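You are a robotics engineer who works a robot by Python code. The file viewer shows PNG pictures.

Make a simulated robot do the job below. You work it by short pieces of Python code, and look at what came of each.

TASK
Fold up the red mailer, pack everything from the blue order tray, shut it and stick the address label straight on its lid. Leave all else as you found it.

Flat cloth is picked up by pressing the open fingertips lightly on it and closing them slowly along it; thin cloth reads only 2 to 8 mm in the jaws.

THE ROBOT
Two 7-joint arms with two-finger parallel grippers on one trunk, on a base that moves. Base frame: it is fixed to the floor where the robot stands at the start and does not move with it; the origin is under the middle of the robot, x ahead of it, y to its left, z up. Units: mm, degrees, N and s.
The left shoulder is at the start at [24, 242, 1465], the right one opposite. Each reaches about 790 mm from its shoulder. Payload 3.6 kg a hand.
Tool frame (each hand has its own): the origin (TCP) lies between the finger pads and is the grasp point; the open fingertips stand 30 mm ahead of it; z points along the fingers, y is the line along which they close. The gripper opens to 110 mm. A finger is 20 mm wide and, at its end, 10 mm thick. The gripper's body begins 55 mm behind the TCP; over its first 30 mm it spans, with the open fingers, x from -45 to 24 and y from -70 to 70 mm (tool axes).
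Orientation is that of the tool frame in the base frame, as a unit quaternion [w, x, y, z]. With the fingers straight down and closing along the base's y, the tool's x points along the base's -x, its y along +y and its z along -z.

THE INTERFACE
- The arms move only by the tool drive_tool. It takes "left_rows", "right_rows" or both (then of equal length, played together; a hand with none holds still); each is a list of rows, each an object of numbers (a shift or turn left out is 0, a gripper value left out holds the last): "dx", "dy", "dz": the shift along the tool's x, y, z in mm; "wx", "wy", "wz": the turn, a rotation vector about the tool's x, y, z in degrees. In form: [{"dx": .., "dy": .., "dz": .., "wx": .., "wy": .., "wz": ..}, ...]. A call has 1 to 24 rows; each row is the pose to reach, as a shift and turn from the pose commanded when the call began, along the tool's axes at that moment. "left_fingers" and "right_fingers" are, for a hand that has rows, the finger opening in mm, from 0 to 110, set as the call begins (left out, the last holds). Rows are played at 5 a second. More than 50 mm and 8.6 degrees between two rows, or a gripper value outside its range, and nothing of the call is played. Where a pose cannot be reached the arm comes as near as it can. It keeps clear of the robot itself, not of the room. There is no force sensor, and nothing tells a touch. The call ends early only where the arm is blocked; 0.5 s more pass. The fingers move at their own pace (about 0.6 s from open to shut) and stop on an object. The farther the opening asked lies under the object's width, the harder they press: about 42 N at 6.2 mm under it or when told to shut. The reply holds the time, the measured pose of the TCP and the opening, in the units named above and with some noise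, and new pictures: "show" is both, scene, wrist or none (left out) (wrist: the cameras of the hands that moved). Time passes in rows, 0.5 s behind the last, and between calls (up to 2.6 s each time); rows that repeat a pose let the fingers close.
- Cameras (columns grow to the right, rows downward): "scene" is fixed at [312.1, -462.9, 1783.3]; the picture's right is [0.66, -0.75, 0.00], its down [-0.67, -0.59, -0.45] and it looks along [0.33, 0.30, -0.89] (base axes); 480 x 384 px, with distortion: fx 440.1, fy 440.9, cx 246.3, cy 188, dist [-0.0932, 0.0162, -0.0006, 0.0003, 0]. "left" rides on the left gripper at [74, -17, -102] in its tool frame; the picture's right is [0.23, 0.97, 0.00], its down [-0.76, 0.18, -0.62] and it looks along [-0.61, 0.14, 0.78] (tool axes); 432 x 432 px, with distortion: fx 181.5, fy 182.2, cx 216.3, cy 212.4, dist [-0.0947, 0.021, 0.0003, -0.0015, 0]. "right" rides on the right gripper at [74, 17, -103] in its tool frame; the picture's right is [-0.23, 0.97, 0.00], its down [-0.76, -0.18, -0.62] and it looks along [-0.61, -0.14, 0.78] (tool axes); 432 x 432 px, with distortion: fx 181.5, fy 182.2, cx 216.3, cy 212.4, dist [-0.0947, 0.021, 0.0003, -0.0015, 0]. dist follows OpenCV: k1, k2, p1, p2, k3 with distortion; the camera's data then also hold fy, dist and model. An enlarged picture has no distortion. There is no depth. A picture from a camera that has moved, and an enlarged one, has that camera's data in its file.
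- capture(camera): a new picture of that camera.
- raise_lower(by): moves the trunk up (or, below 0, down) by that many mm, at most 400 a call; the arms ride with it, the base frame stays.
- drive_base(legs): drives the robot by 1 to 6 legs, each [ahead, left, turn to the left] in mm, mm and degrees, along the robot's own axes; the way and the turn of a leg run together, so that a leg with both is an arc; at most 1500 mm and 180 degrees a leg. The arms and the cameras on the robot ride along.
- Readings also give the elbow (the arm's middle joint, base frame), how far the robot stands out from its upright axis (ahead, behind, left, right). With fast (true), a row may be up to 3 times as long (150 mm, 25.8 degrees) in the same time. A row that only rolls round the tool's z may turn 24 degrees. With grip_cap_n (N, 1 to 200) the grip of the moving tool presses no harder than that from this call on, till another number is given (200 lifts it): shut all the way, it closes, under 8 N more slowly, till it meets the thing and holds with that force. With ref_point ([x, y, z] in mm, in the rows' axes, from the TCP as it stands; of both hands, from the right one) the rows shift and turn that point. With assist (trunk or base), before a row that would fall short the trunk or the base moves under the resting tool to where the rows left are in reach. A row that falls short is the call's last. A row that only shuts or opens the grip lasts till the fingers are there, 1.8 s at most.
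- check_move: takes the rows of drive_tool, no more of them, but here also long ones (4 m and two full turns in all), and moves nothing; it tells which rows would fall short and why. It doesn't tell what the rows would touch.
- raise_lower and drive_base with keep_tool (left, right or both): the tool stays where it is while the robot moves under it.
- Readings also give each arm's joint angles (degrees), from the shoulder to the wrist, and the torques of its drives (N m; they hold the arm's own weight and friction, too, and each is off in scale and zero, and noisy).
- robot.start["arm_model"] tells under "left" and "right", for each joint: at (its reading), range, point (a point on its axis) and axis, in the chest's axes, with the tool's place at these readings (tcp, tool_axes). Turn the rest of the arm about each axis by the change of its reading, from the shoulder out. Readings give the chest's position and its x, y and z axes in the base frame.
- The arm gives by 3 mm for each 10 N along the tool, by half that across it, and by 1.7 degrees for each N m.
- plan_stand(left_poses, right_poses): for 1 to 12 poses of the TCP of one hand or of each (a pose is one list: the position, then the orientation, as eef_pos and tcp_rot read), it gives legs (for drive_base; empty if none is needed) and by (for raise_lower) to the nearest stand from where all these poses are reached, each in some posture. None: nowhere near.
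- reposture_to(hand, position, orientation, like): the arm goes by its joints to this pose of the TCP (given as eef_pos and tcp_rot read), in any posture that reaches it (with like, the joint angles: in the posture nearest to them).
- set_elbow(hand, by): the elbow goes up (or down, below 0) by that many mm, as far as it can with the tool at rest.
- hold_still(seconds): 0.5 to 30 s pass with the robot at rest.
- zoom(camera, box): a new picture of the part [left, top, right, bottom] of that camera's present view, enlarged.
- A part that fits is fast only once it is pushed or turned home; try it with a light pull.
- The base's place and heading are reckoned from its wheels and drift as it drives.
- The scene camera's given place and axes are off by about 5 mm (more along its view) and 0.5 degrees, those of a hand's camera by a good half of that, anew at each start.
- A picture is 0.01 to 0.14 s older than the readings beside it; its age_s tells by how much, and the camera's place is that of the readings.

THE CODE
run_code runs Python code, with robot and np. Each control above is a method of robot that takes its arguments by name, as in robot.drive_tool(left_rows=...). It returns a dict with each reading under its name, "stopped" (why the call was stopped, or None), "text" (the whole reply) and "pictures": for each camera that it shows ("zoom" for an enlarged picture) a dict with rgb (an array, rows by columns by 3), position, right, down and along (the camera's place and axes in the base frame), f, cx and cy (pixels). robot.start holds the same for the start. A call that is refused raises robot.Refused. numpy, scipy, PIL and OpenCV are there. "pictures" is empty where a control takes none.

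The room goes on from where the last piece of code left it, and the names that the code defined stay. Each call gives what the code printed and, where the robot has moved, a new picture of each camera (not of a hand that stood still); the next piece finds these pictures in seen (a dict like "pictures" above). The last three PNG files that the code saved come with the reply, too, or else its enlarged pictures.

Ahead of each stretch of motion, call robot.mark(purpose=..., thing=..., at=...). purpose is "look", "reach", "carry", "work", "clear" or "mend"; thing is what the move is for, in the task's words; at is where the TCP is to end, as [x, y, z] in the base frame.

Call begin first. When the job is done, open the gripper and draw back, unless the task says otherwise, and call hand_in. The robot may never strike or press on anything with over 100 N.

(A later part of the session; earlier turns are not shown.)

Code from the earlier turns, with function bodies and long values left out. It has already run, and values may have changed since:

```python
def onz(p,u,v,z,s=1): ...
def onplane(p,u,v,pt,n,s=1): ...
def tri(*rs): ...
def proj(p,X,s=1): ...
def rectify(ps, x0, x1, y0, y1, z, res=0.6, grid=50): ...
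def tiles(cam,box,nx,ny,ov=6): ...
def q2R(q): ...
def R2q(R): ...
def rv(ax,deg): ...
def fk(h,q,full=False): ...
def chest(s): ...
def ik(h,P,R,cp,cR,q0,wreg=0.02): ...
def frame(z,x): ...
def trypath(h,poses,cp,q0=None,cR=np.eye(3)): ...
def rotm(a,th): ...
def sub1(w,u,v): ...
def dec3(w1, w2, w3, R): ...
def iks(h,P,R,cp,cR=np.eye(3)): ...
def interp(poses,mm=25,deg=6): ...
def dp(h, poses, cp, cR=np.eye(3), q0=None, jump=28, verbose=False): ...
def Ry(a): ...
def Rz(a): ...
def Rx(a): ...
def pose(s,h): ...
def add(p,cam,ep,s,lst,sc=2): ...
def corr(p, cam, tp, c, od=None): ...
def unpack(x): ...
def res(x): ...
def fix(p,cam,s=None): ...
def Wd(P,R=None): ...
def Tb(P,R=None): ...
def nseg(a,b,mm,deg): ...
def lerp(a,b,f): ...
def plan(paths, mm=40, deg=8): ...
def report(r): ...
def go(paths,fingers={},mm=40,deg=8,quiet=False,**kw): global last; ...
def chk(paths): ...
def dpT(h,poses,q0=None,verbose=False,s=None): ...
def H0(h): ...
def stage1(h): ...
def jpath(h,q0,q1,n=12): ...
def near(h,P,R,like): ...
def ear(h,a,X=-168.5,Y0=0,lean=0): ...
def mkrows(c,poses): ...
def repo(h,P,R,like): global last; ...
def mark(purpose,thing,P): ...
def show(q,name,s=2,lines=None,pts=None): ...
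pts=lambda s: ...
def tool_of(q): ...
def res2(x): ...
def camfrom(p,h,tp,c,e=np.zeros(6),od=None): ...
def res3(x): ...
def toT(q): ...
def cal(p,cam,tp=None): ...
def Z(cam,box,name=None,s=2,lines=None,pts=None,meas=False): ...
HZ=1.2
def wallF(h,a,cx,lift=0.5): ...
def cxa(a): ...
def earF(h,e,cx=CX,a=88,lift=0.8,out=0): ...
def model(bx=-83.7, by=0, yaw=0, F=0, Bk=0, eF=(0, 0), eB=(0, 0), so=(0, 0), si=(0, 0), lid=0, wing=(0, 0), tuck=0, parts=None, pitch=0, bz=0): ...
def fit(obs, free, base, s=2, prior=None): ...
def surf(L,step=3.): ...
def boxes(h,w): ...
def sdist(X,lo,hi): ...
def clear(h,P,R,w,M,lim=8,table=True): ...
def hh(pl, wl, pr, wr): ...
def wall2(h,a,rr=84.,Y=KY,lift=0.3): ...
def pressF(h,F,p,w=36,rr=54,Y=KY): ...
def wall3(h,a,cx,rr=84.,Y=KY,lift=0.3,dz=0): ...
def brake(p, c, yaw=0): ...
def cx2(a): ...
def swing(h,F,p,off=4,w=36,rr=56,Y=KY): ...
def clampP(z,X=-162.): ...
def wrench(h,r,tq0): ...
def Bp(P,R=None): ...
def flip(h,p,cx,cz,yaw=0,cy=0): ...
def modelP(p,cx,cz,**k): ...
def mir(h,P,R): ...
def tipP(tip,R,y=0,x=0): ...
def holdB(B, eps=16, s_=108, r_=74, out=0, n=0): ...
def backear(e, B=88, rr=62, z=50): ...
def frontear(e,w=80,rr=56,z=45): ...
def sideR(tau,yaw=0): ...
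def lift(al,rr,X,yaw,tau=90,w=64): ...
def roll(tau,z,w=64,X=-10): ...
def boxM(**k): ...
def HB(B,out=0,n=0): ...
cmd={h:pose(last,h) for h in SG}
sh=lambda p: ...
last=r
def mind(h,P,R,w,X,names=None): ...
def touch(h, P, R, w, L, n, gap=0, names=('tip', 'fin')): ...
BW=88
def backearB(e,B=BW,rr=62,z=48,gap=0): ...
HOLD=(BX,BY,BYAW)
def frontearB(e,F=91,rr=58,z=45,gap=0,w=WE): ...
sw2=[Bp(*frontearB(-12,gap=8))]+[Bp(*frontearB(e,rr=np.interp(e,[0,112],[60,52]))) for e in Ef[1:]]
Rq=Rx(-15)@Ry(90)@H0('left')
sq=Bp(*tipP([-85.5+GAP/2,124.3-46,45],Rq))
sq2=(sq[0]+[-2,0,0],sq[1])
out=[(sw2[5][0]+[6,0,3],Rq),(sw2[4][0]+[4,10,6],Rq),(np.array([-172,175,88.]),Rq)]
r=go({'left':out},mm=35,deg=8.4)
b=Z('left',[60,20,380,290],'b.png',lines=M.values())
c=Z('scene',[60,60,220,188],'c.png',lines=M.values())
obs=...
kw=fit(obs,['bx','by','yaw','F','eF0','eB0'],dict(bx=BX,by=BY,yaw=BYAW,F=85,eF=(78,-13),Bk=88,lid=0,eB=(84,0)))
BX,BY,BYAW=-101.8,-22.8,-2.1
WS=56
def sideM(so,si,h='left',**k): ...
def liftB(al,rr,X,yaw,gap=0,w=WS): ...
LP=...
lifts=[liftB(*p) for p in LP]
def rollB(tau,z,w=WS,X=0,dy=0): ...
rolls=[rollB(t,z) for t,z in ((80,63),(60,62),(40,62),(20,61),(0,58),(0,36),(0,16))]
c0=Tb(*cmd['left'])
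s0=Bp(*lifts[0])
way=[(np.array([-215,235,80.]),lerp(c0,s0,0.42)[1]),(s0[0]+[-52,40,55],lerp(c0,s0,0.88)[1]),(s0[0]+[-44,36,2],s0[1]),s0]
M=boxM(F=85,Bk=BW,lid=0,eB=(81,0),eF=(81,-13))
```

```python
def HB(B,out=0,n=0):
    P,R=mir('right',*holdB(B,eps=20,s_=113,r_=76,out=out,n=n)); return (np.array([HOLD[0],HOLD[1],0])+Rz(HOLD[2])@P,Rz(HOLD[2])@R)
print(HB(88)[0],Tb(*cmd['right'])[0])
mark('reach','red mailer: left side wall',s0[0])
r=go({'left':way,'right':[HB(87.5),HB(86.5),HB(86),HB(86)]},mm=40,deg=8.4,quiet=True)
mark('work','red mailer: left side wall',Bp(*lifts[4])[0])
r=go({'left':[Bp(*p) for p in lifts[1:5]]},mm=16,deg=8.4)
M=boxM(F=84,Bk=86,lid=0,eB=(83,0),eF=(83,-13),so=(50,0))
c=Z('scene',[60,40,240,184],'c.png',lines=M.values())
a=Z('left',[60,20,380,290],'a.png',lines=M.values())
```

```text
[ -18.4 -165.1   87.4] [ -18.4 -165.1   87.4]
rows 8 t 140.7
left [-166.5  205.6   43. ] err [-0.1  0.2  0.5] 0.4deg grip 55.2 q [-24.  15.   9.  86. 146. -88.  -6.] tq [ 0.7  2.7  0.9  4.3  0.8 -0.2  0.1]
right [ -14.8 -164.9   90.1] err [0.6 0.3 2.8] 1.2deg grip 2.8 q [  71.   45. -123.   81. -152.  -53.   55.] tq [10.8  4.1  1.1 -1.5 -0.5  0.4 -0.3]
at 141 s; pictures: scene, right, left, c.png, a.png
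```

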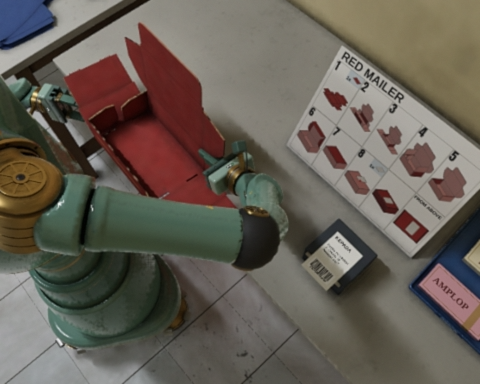

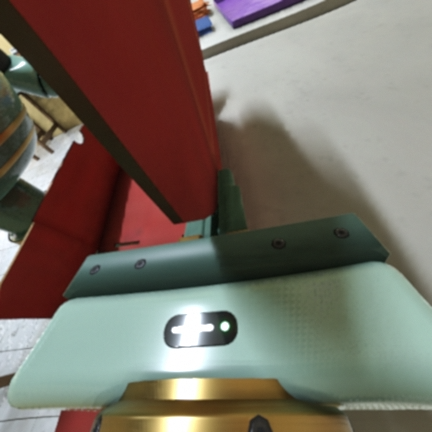

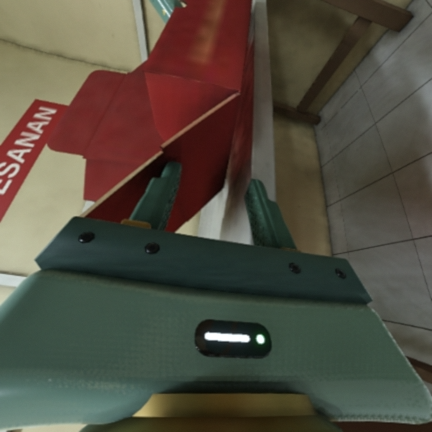

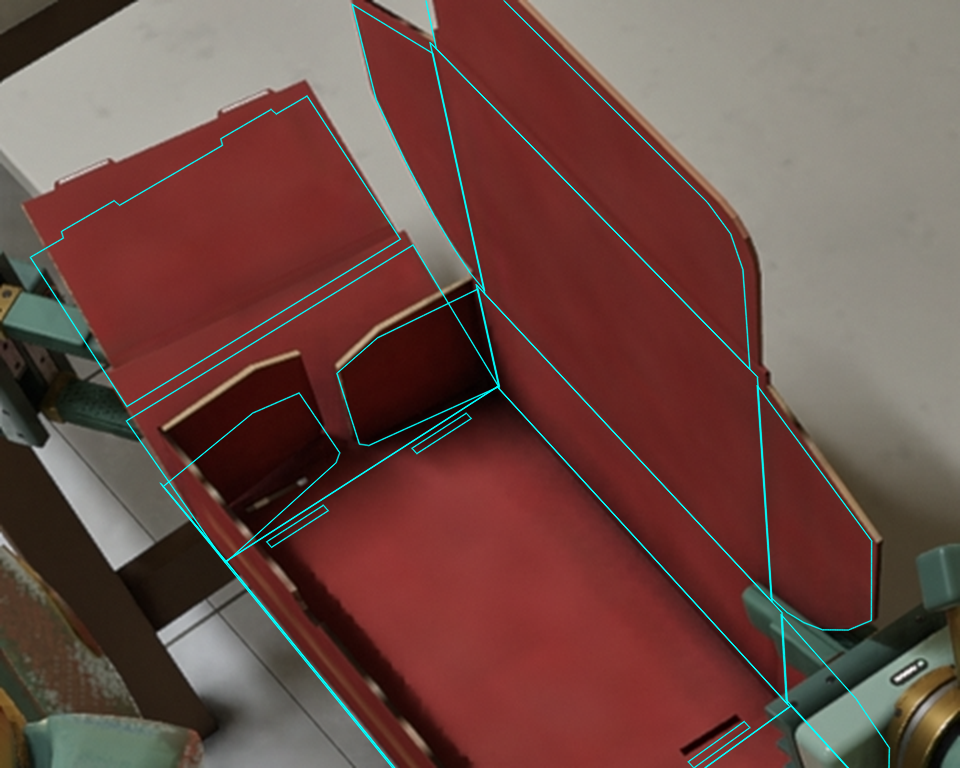

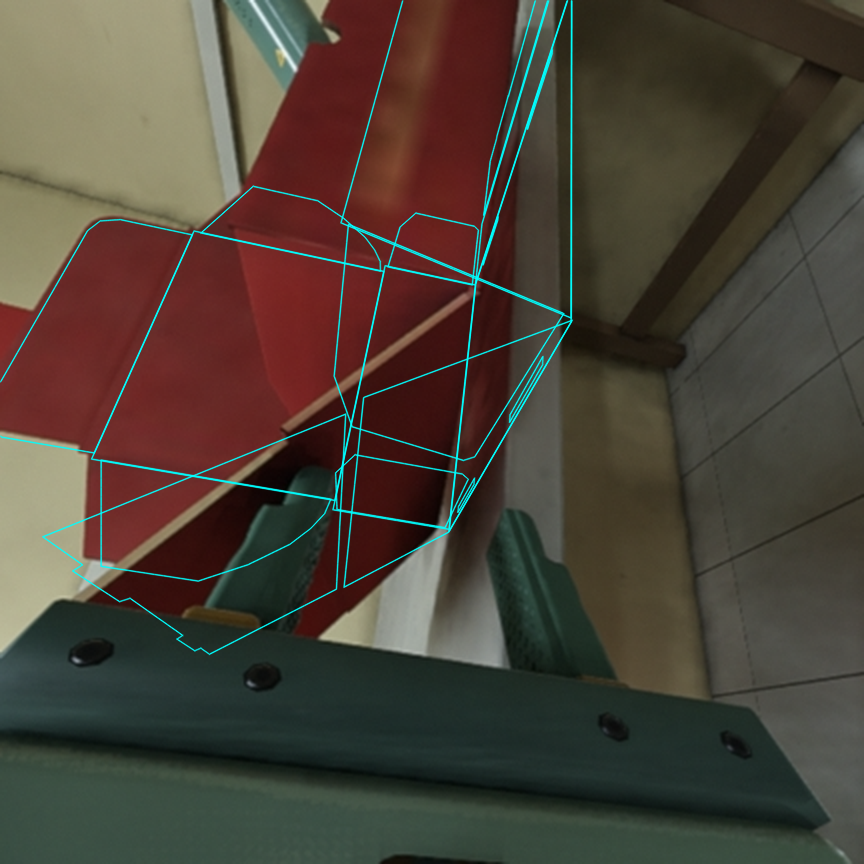

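```python
c=Z('scene',[60,40,240,184],'c.png'); c2=Z('scene',[85,80,175,152],'b.png'); a=Z('left',[60,20,380,290],'a.png')
```

```text
at 141 s; pictures: c.png, b.png, a.png
```

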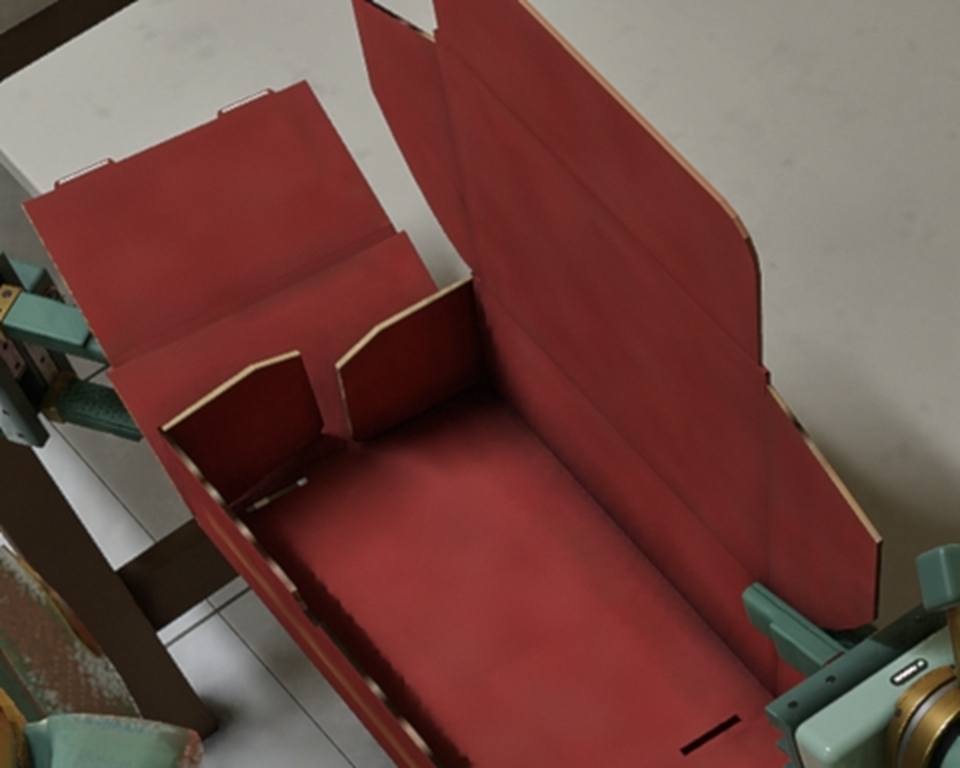

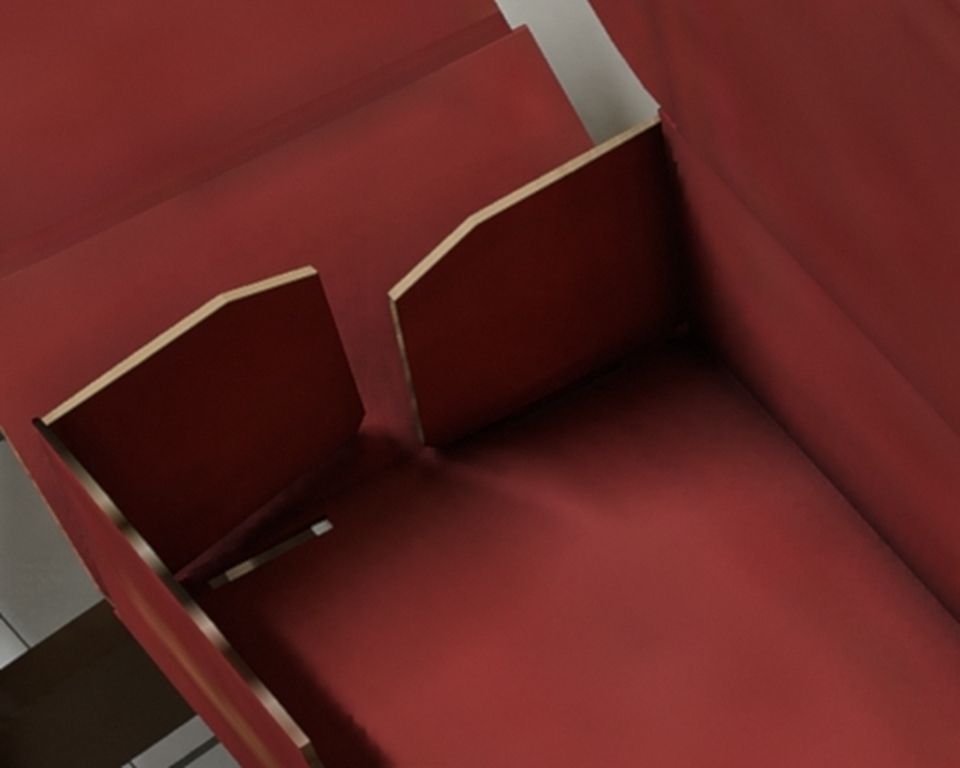

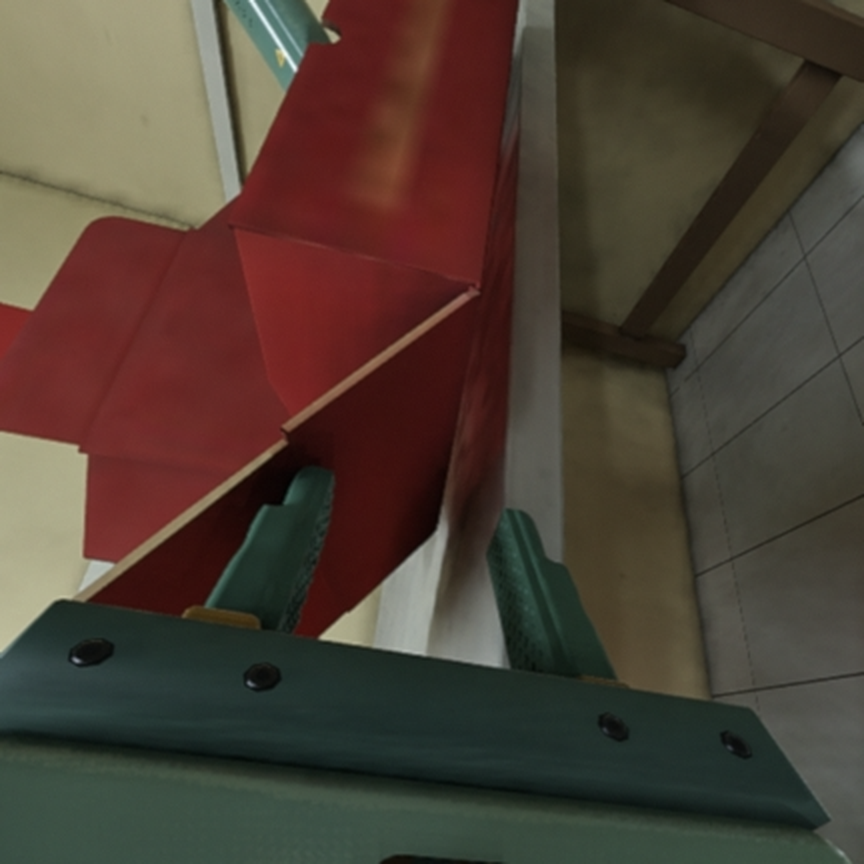

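```python
_model0=model
def model(roll=0,**k):
    if roll==0: return _model0(**k)
    bx,by,yaw,bz=k.pop('bx',0),k.pop('by',0),k.pop('yaw',0),k.pop('bz',0)
    M=_model0(bx=0,**k); Rb=Rz(yaw)@Rx(roll)
    return {n:(v-[0,0,HZ])@Rb.T+[bx,by,HZ+bz] for n,v in M.items()}
obs=[(c2,'eFL',3,314,270),(c2,'eFL',4,222,298),(c2,'eFL',5,44,422),(c2,'eFL',2,364,415),(c2,'eBL',3,393,297),(c2,'eBL',4,471,221),(c2,'eBL',5,659,121),(c2,'eBL',2,422,443),(c2,'outL',2,525,26),
(c,'inL',10,305,81),(c,'inL',1,23,204),(c,'slotRb',2,740,719),(c,'slotRb',3,684,753),(c,'wingR',6,880,541),(c,'wingR',5,877,617),(c,'lid',1,766,370),(c,'lid',2,434,33),
(a,'outL',0,474,291),(a,'outL',1,286,431),(a,'outL',3,437,533),(a,'front',2,230,225)]
obs=[o if not(o[1]=='lid') else (o[0],o[1],o[2],o[3],o[4]) for o in obs]
kw=fit(obs,['bx','by','bz','yaw','pitch','roll','F','eF0','eB0','Bk','so0','si0'],dict(bx=BX,by=BY,bz=10,yaw=BYAW,pitch=7,roll=1,F=85,eF=(80,-13),Bk=92,lid=0,eB=(84,0),so=(40,0),si=(0,0)))
print(model(**kw)['floor'])
```

```text
{'bx': -103.8, 'by': -22.2, 'bz': 20.3, 'yaw': -2.1, 'pitch': 8.4, 'roll': 1.2, 'F': 85.0, 'eF0': 80.8, 'eB0': 87.4, 'Bk': 93.0, 'so0': 34.8, 'si0': -0.9} res [ 2. -2.  5. -1. -4.  6.  0. -5. -7.  4. -5.  4.  2. -1.  2.  1.  2. -2. -0. -1. -2.  0.  2.  2.  1.  4.  1. -3. -1.  1.  3.  1.  2. -6.  2. -2. -2.  4. -2.
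 -5.  1.  3.]
[[-191.7 -146.3   31.3]
 [ -25.  -151.8    6.6]
 [ -15.9  101.9   11.8]
 [-182.6  107.4   36.5]
 [-191.7 -146.3   31.3]]
at 141 s; pictures: none, as the robot has not moved
```

```python
def liftC(al,rr,X,yaw,tau,gap=0,w=WS):
    P,R=lift(al,rr,X,yaw,tau,w); Ms=sideM(al,0); Xs=np.concatenate([surf(Ms['outL'],1.5),surf(Ms['inL'],1.5)])
    n=np.array([0,np.sin(np.radians(al)),-np.cos(np.radians(al))]); P=P+n*28; Bx=boxes('left',w)
    for i in range(25):
        d=min(sdist((Xs-P)@R,*Bx[k]).min() for k in('tip-','fin-'))-1.2-gap; P=P-n*d
    return (P,R)
LP2=[(57,92,-55,30,84),(66,84,-46,24,77),(76,80,-30,14,72),(86,80,-12,4,70)]
l2=[Bp(*liftC(*p)) for p in LP2]
for lp,p in zip(LP2,l2):
    print(lp,p[0],p[0]+p[1]@[0,-33,30],clear('left',*p,WS,boxM(F=85,Bk=86,lid=0,eB=(88,0),eF=(88,-13),so=(lp[0],0)),9))
P,R=Tb(*cmd['left']); print(P+R@[0,-33,30])
chk({'left':l2})
```

```text
(57, 92, -55, 30, 84) [-165.6  192.5   44.2] [-150.   163.1   73.9] [('tip-', 'outL', 4.8), ('tip-', 'inL', 1.3)]
(66, 84, -46, 24, 77) [-155.3  180.2   49.7] [-141.6  146.2   75.1] [('tip-', 'outL', 0.0), ('tip-', 'inL', 2.1)]
(76, 80, -30, 14, 72) [-134.2  168.2   55.3] [-126.2  130.3   77.4] [('tip-', 'outL', 0.3), ('tip-', 'inL', 5.0)]
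(86, 80, -12, 4, 70) [-110.1  153.5   60. ] [-108.8  114.    80.7] [('tip-', 'eFL', 8.5), ('tip-', 'outL', 0.0), ('tip-', 'inL', 4.7)]
[-151.4  179.4   75.5]
every row is in reach
at 141 s; pictures: scene
```

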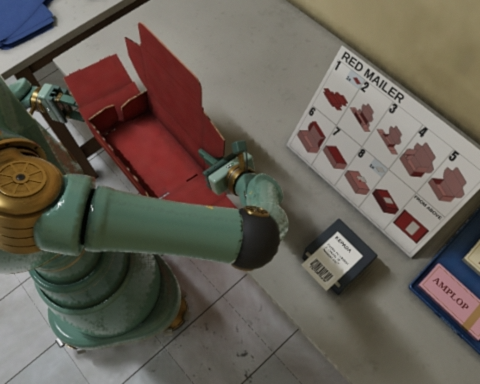

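```python
mark('work','red mailer: left side wall',l2[-1][0])
r=go({'left':l2},mm=14,deg=8.4)
M=boxM(F=84,Bk=86,lid=0,eB=(88,0),eF=(88,-13),so=(86,0))
c=Z('scene',[60,40,240,184],'c.png',lines=M.values())
a=Z('left',[60,20,380,290],'a.png',lines=M.values())
```

```text
rows 8 t 142.8
left [-110.3  154.5   60.5] err [-0.2  1.   0.5] 0.1deg grip 55.4 q [ -5.  29. -10.  93. 125. -89.  18.] tq [7.8 2.9 2.3 4.5 0.6 0.4 0.1]
right [ -14.5 -166.1   89.4] err [ 0.8 -0.9  2.1] 0.9deg grip 2.6 q [  72.   45. -123.   82. -152.  -52.   54.] tq [ 9.2  1.8  1.3 -1.1 -0.3 -0.1 -0.3]
at 143 s; pictures: scene, left, c.png, a.png
```

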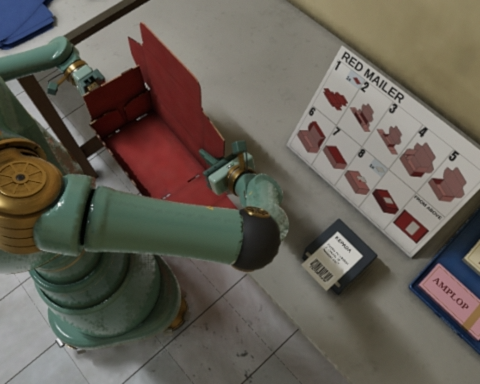

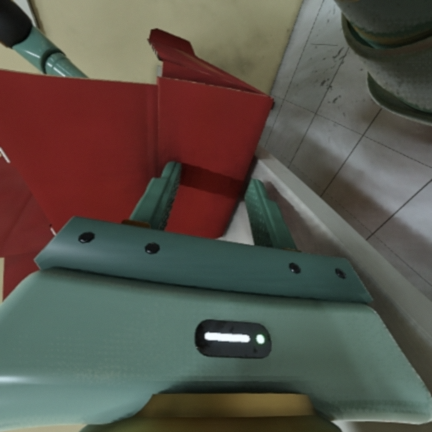

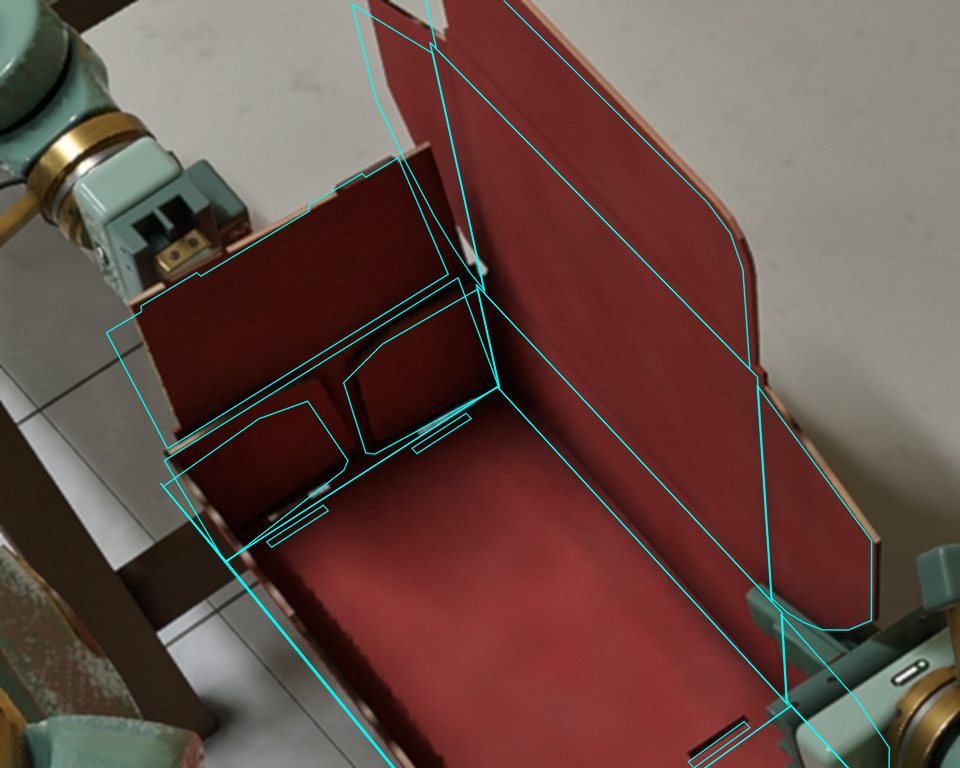

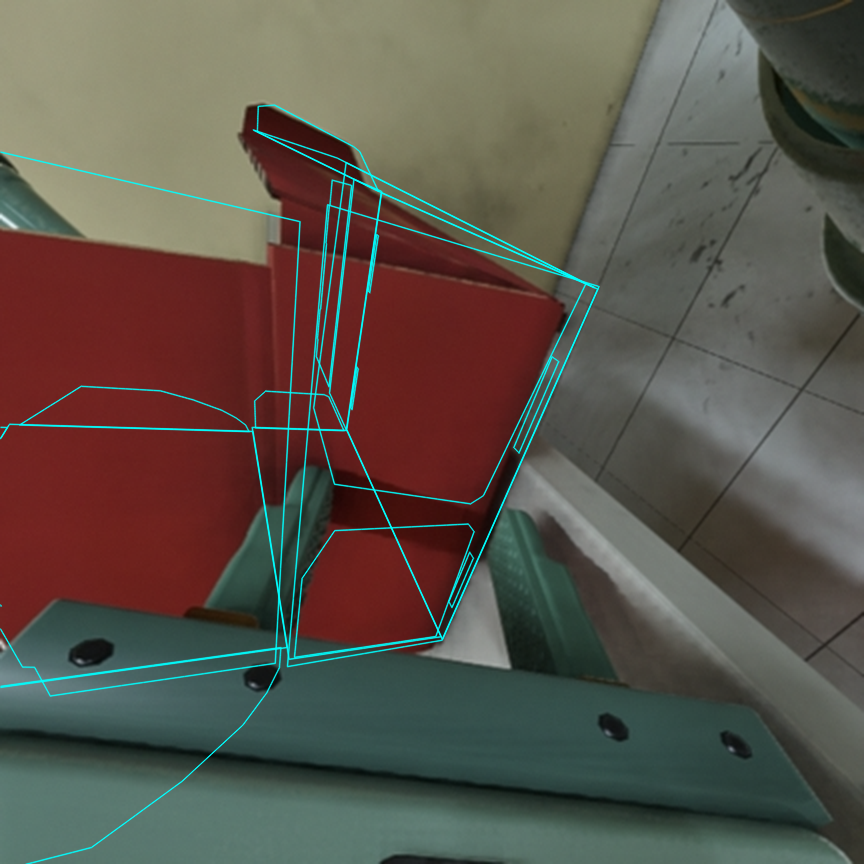

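```python
show(c,'c.png'); show(a,'a.png')
obs=[(a,'outL',1,270,243),(a,'outL',0,560,302),(a,'front',2,267,200),(a,'front',1,240,137),(c,'inL',10,429,145),(c,'inL',1,130,303),(c,'front',2,166,455),(c,'eBL',3,356,375),(c,'eFL',3,318,378),(c,'wingR',6,879,543),(c,'wingR',5,876,617),(c,'lid',1,766,372),(c,'lid',2,445,32),(c,'slotRb',2,748,722),(c,'slotRb',3,692,757)]
kw=fit(obs,['bx','by','bz','yaw','pitch','roll','F','Bk','so0','si0'],dict(bx=BX,by=BY,bz=10,yaw=BYAW,pitch=5,roll=0.5,F=85,eF=(88,-13),Bk=92,lid=0,eB=(88,0),so=(85,0),si=(0,0)))
print(model(**kw)['floor'],model(**kw)['outL'])
```

```text
{'bx': -98.2, 'by': -21.6, 'bz': 7.4, 'yaw': -3.0, 'pitch': 2.8, 'roll': 0.7, 'F': 84.4, 'Bk': 88.5, 'so0': 84.5, 'si0': 6.5} res [-4.  3.  1. -2.  6. -1. -6.  1. -0. -1. -1.  2.  2. -2. -6. -6.  0.  1. -0. -2.  0.  3.  1.  3. -1. -1.  3.  0.  2.  3.]
[[-188.9 -144.1   11.1]
 [ -20.7 -152.7    2.9]
 [  -7.6  100.9    6. ]
 [-175.8  109.5   14.3]
 [-188.9 -144.1   11.1]] [[-176.5  109.5   14.3]
 [-172.   116.4   98.6]
 [  -2.4  107.7   90.3]
 [  -6.9  100.9    6. ]
 [-176.5  109.5   14.3]]
at 143 s; pictures: c.png, a.png
```

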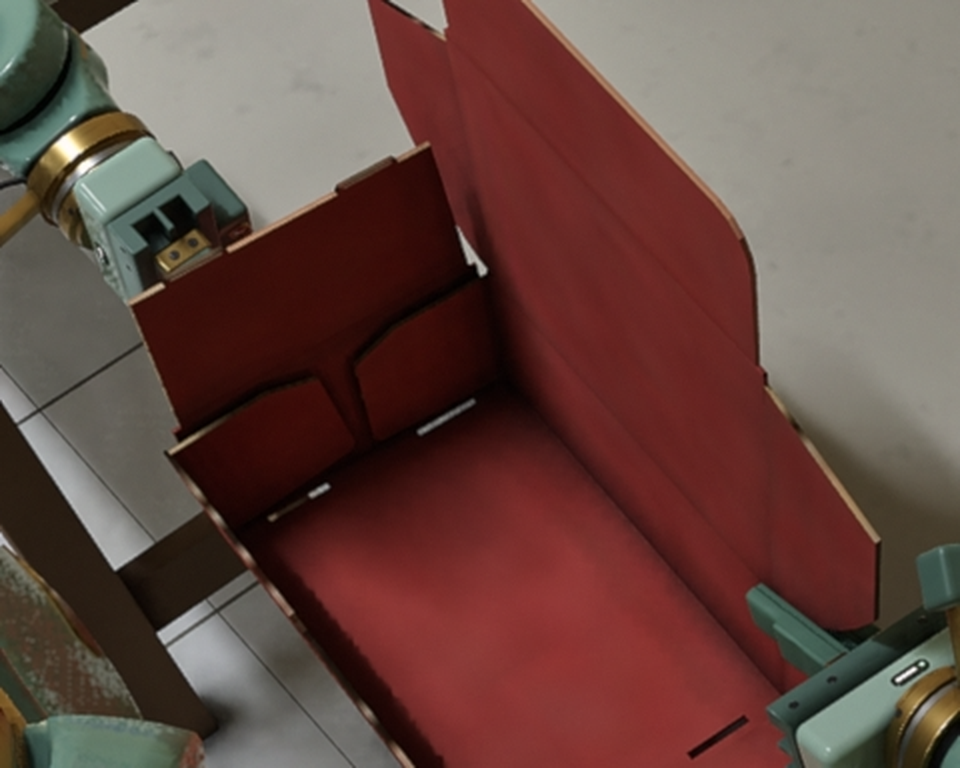

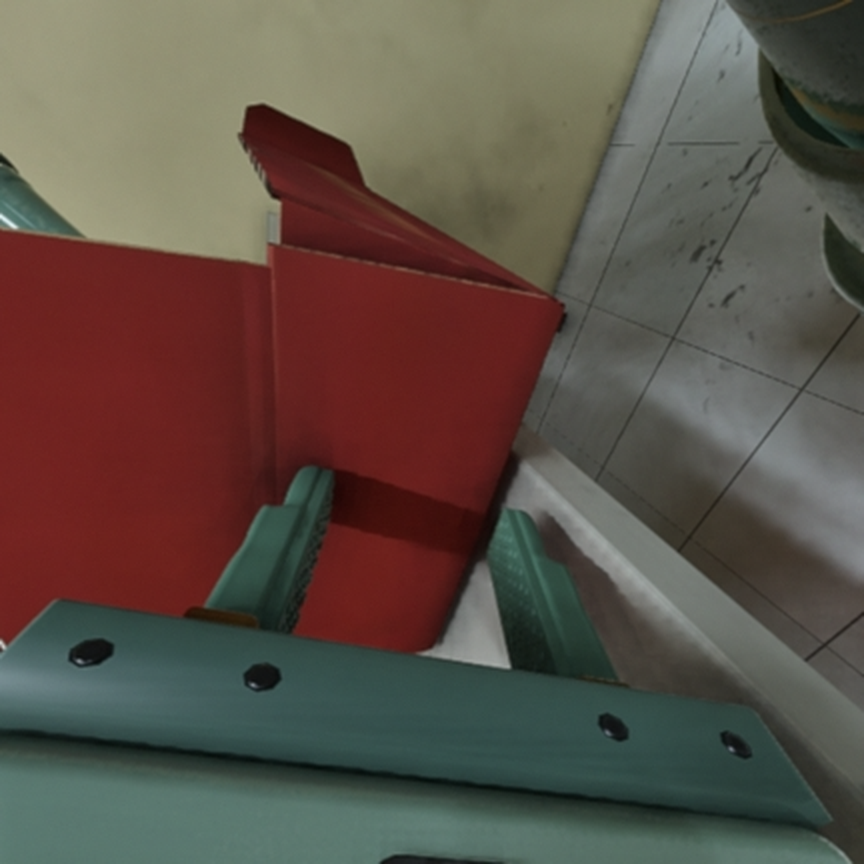

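```python
import inspect
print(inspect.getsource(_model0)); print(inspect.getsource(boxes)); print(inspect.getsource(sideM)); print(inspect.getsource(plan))
print(BX,BY,BYAW,HOLD,HZ)
report(last)
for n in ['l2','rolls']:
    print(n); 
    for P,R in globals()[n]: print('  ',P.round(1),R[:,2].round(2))
qs=Z('scene',[0,0,480,384],'a.png'); ql=Z('left',[0,0,432,432],'b.png'); qr=Z('right',[0,0,432,432],'c.png')
```

```text
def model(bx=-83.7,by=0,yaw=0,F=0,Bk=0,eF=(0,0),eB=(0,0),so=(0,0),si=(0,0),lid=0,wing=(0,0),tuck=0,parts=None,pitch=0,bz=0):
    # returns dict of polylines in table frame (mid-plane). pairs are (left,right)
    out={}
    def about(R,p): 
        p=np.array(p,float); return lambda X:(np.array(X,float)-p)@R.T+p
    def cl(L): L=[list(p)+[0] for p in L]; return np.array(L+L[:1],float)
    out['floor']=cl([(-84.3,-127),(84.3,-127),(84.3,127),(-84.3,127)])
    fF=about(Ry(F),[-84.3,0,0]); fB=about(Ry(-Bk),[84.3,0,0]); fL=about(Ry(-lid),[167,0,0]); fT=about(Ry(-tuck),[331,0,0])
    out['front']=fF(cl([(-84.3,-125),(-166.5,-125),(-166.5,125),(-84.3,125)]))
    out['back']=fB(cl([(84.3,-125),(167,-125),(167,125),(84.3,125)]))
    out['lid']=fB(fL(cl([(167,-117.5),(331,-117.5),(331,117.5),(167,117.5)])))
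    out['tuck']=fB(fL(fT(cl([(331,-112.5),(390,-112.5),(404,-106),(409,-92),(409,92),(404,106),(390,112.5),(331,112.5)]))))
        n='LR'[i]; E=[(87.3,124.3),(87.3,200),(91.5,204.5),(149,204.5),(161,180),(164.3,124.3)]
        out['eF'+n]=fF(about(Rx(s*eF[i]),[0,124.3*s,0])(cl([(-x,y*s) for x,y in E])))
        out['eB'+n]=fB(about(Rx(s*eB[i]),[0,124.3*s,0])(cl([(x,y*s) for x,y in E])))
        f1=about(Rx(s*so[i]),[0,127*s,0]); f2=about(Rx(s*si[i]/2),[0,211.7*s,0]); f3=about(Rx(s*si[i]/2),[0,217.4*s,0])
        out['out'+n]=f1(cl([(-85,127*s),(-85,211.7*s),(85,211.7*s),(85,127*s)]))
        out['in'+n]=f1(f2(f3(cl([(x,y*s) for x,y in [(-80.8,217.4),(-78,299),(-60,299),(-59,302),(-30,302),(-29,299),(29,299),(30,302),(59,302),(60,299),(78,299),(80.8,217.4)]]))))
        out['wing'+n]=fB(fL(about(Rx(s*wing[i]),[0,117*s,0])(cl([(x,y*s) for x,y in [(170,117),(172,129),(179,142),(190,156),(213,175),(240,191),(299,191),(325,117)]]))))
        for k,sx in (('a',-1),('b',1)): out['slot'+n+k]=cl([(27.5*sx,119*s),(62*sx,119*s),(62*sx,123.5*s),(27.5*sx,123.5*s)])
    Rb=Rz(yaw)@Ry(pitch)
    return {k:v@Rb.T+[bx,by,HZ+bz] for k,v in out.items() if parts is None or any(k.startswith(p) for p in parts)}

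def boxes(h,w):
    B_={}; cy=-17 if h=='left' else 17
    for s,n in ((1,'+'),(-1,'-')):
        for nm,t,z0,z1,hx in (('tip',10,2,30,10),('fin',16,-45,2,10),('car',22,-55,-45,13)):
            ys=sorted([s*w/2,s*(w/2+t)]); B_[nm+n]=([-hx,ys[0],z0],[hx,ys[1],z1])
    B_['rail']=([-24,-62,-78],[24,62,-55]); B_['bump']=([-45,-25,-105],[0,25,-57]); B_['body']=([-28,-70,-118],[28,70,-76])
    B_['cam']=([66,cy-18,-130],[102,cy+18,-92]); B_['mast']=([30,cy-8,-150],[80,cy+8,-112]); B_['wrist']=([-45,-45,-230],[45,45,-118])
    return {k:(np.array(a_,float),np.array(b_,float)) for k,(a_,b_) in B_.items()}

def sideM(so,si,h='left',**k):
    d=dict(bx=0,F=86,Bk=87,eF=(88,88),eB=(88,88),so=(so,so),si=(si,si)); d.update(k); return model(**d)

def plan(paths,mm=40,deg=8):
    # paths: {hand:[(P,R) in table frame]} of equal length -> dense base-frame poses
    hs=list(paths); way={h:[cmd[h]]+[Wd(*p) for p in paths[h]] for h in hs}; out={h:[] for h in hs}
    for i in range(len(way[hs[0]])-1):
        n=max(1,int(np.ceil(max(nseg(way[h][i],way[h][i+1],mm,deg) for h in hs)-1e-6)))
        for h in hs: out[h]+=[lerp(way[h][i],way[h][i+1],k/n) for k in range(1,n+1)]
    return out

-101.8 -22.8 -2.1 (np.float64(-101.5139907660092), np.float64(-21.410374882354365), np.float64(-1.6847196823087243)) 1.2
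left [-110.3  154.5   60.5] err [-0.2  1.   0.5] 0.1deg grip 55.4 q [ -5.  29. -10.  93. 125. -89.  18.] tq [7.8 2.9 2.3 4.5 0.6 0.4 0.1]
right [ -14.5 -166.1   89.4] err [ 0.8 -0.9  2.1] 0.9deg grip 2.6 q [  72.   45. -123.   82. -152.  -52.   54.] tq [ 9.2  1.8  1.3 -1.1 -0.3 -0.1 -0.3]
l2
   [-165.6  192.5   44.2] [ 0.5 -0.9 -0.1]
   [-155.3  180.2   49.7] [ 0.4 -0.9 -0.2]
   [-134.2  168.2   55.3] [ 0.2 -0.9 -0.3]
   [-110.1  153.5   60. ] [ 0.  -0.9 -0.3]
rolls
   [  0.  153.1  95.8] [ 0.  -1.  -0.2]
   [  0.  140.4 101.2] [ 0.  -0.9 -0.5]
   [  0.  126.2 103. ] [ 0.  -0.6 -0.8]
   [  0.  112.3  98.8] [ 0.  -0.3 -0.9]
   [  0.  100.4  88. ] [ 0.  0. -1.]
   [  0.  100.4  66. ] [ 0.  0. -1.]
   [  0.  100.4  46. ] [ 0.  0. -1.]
at 143 s; pictures: a.png, b.png, c.png
```

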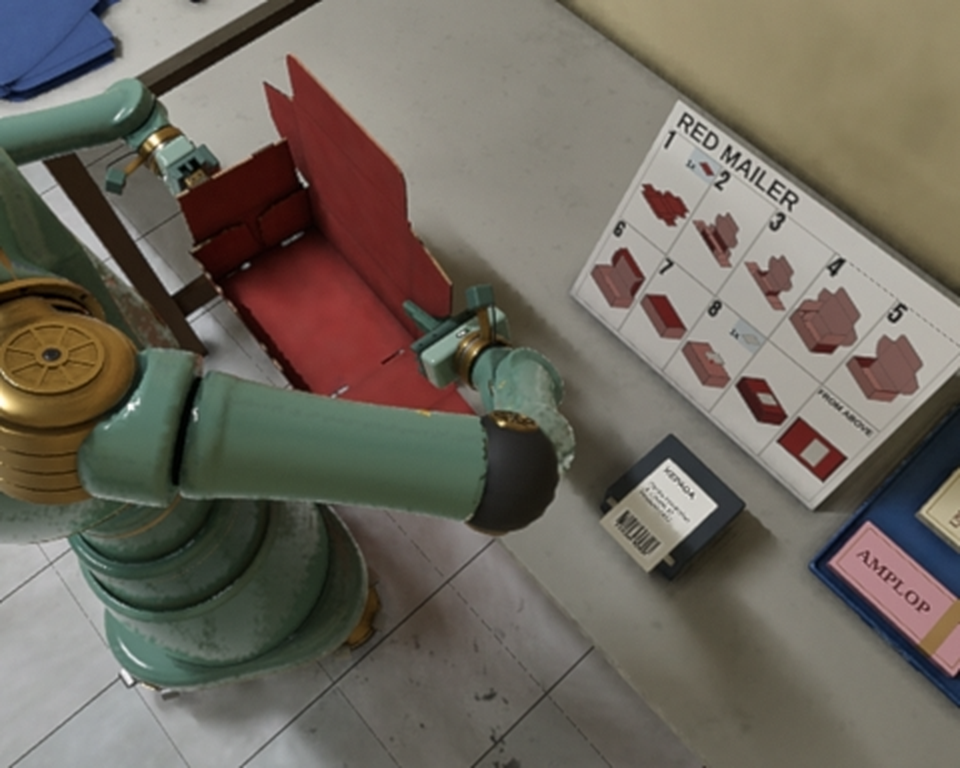

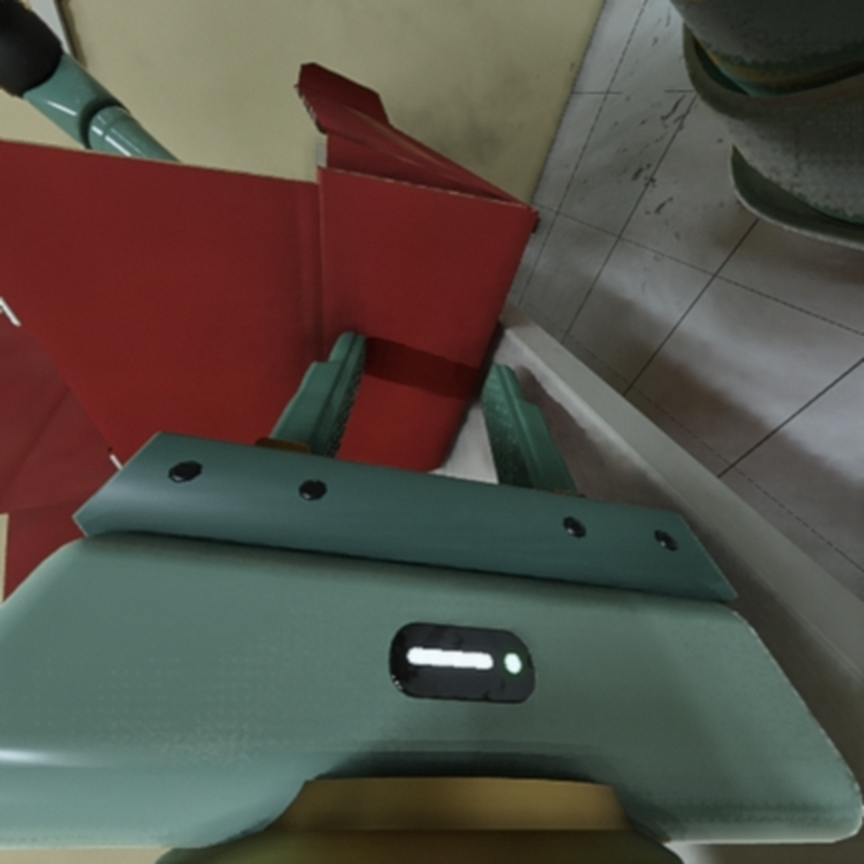

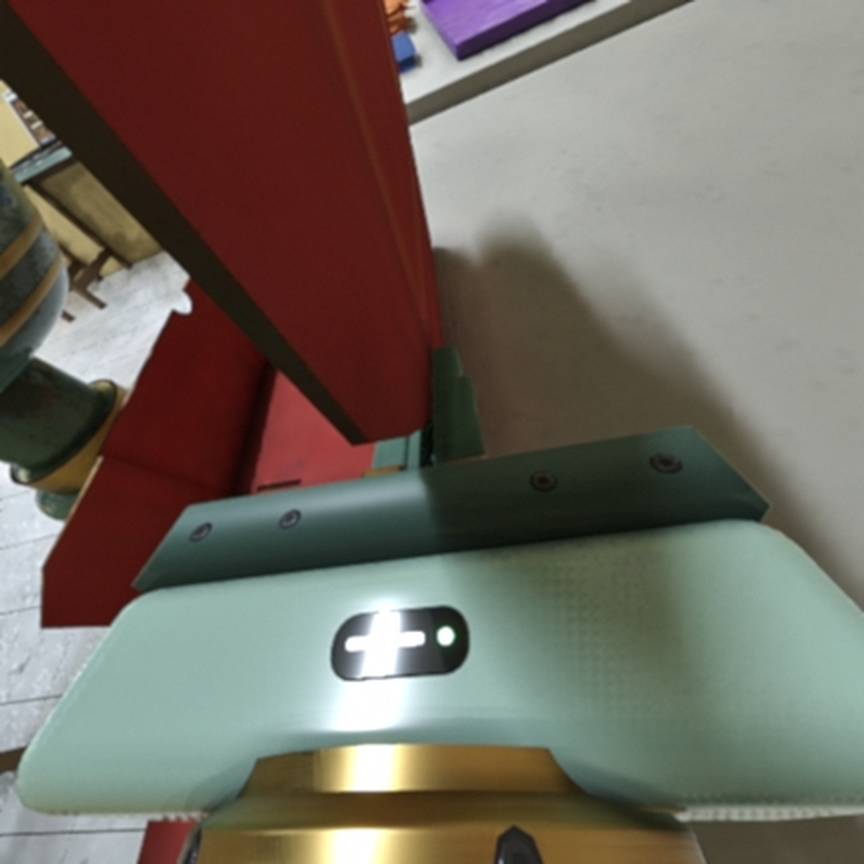

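```python
pa=[Bp(*liftC(77,92,-6,0,74)),Bp(*liftC(72,118,-2,0,80)),Bp(*liftC(80,123,0,0,82)),Bp(*rollB(80,63))]
for (P,R),(so,si) in zip(pa,[(77,0),(72,0),(80,3),(90,20)]):
    print(P.round(1),clear('left',P,R,56,boxM(F=86,Bk=88,eF=(86,-13),eB=(86,0),so=(so,0),si=(si,0)),lim=6))
print(Tb(*cmd['left'])[0],Tb(*cmd['right'])[0],HB(86)[0],HB(88)[0])
chk({'left':pa+[Bp(*p) for p in rolls[1:]]})
q=Z('scene',[70,50,190,150],'a.png',lines=list(model(bx=-98.2,by=-21.6,yaw=-3,pitch=2.8,F=85,Bk=88.8,eF=(88,-13),eB=(88,0),so=(85,0),si=(6,0),lid=-1.6).values()))
```

```text
[-100.9  166.4   66.6] [('tip-', 'outL', 5.5), ('tip-', 'inL', 0.9)]
[-96.4 178.8  85.2] [('tip-', 'inL', 0.1)]
[-95.  162.2  93.4] [('tip-', 'inL', 2.3)]
[-96.2 130.2  95.8] [('tip+', 'eFL', -2.3), ('tip+', 'eBL', -2.4), ('tip+', 'outL', 0.5), ('tip-', 'inL', 1.0)]
[-110.1  153.5   60. ] [ -15.4 -165.2   87.3] [ -15.4 -165.2   87.3] [ -18.4 -165.1   87.4]
every row is in reach
at 143 s; pictures: scene, a.png
```

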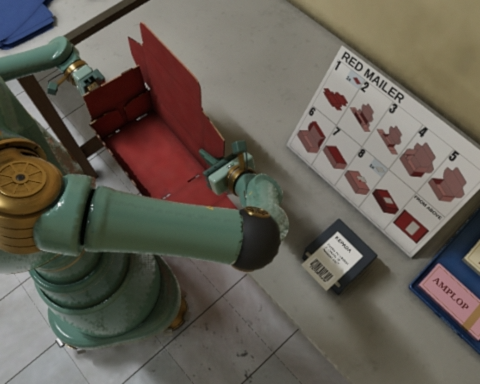

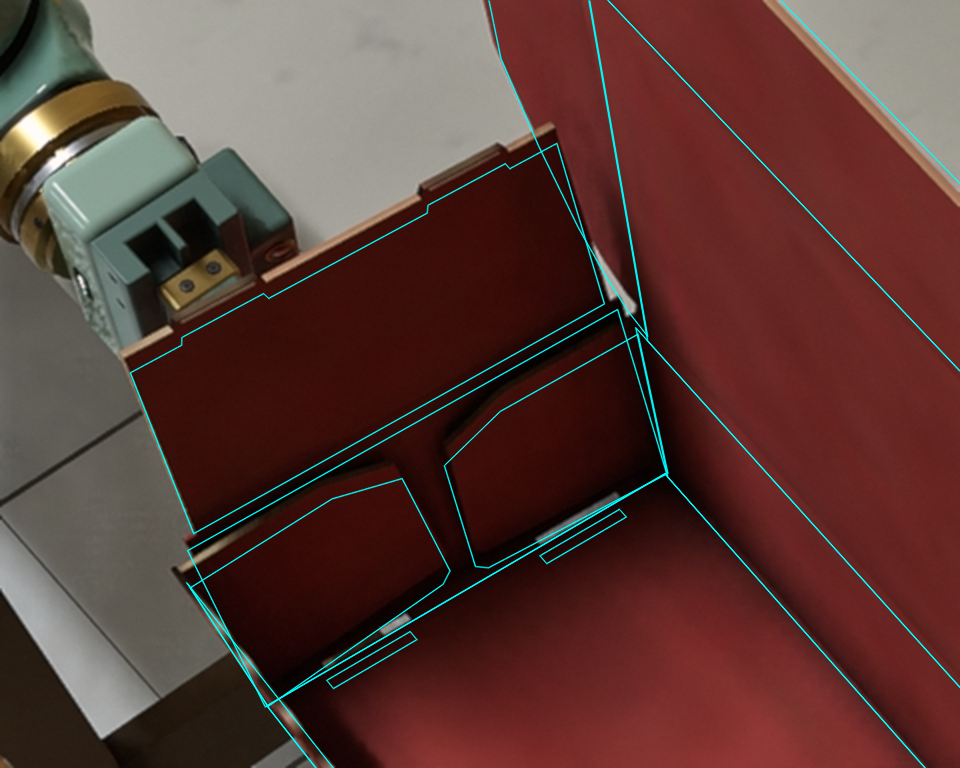

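```python
mark('work','red mailer: roll left inner wall over the ears',pa[-1][0])
pa[-1]=Bp(*rollB(80,63,dy=1.5))
r=go({'left':pa,'right':[HB(86.5),HB(87),HB(87.5),HB(88)]},mm=14,deg=5)
q=Z('scene',[70,50,190,150],'a.png',lines=list(boxM(F=86,Bk=88,eF=(88,-13),eB=(88,0),so=(90,0),si=(20,0)).values()))
ql=Z('left',[60,0,330,270],'b.png',lines=list(boxM(F=86,Bk=88,eF=(88,-13),eB=(88,0),so=(90,0),si=(20,0),parts=['floor','outL','inL','back','front']).values()),meas=True)
```

```text
rows 9 t 145.2
left [-96.4 133.5  95.8] err [-0.2  1.8  0. ] 0.5deg grip 55.4 q [  0.  28. -14.  90. 137. -94.  19.] tq [8.3 2.5 1.8 4.8 0.8 0.3 0. ]
right [ -17.4 -165.    89.7] err [1.  0.1 2.3] 0.6deg grip 2.6 q [  71.   46. -123.   82. -153.  -51.   52.] tq [ 9.5  1.6  1.8 -0.3 -0.1 -0.1 -0.2]
at 145 s; pictures: scene, right, left, a.png, b.png
```

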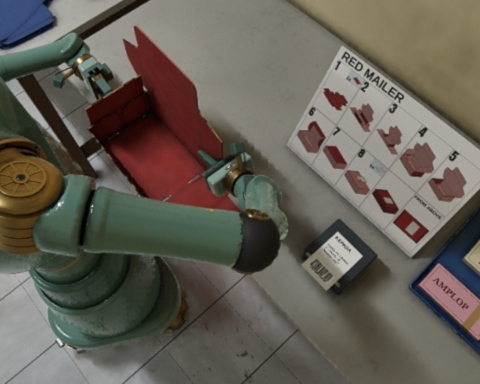

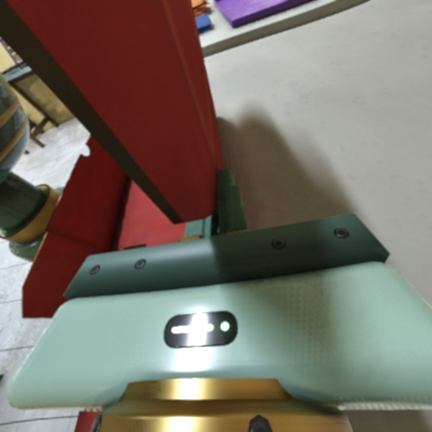

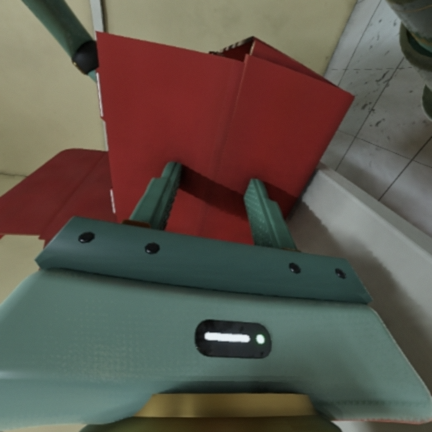

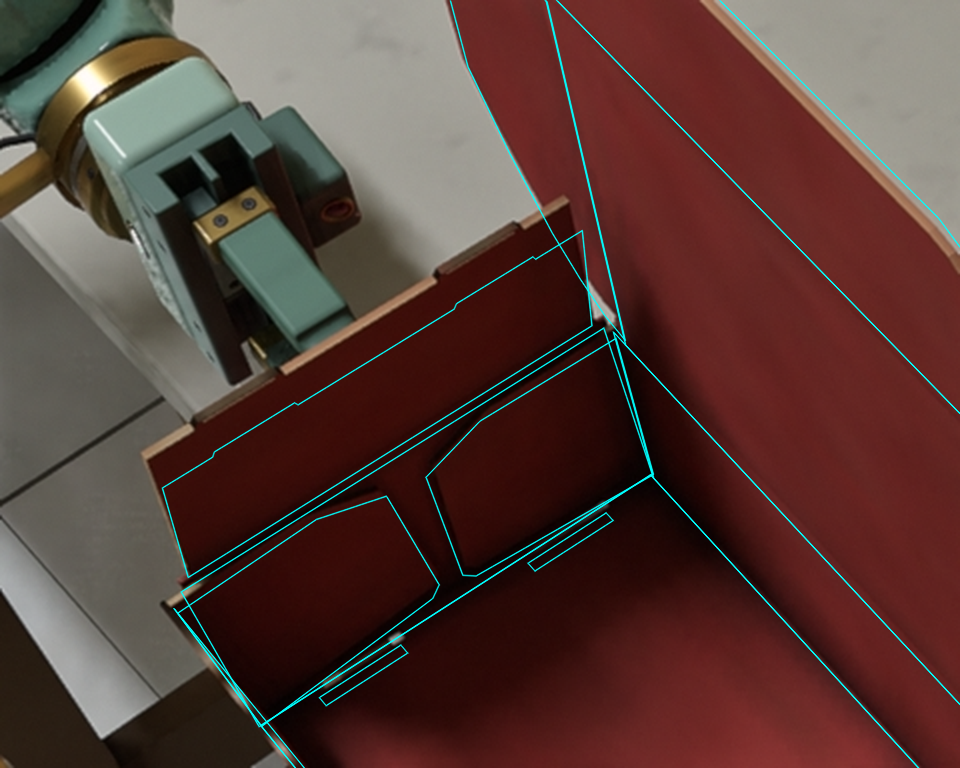

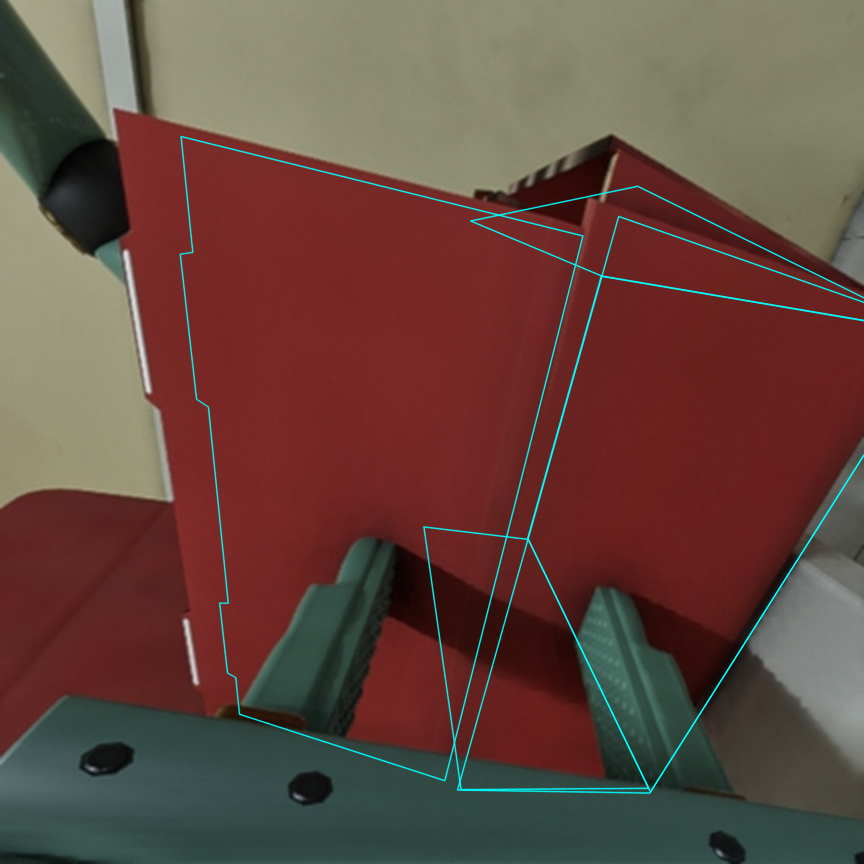

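```python
pb=[Bp(*rollB(t,z,dy=1.0)) for t,z in [(60,62),(40,62),(20,61)]]
mark('work','red mailer: roll left inner wall over the ears',pb[-1][0])
r=go({'left':pb},mm=14,deg=6)
M=boxM(F=86,Bk=88,eF=(88,-13),eB=(88,0),so=(90,0),si=(90,0))
q=Z('scene',[70,50,190,150],'a.png',lines=list(M.values()))
ql=Z('left',[60,0,360,300],'b.png',lines=[M[k] for k in['floor','outL','inL','back','front']],meas=True)
```

```text
rows 12 t 147.9
left [-96.7  92.8 100. ] err [1.  2.3 1.2] 0.3deg grip 55.5 q [  19.   31.  -43.  120.   82. -110.   87.] tq [9.8 1.2 2.2 3.6 0.1 0.2 0. ]
right [ -16.7 -164.8   89.7] err [1.7 0.3 2.3] 0.5deg grip 2.6 q [  72.   46. -124.   83. -153.  -50.   52.] tq [ 9.5  3.6  1.  -1.2 -0.1  0.4 -0.1]
at 148 s; pictures: scene, left, a.png, b.png
```

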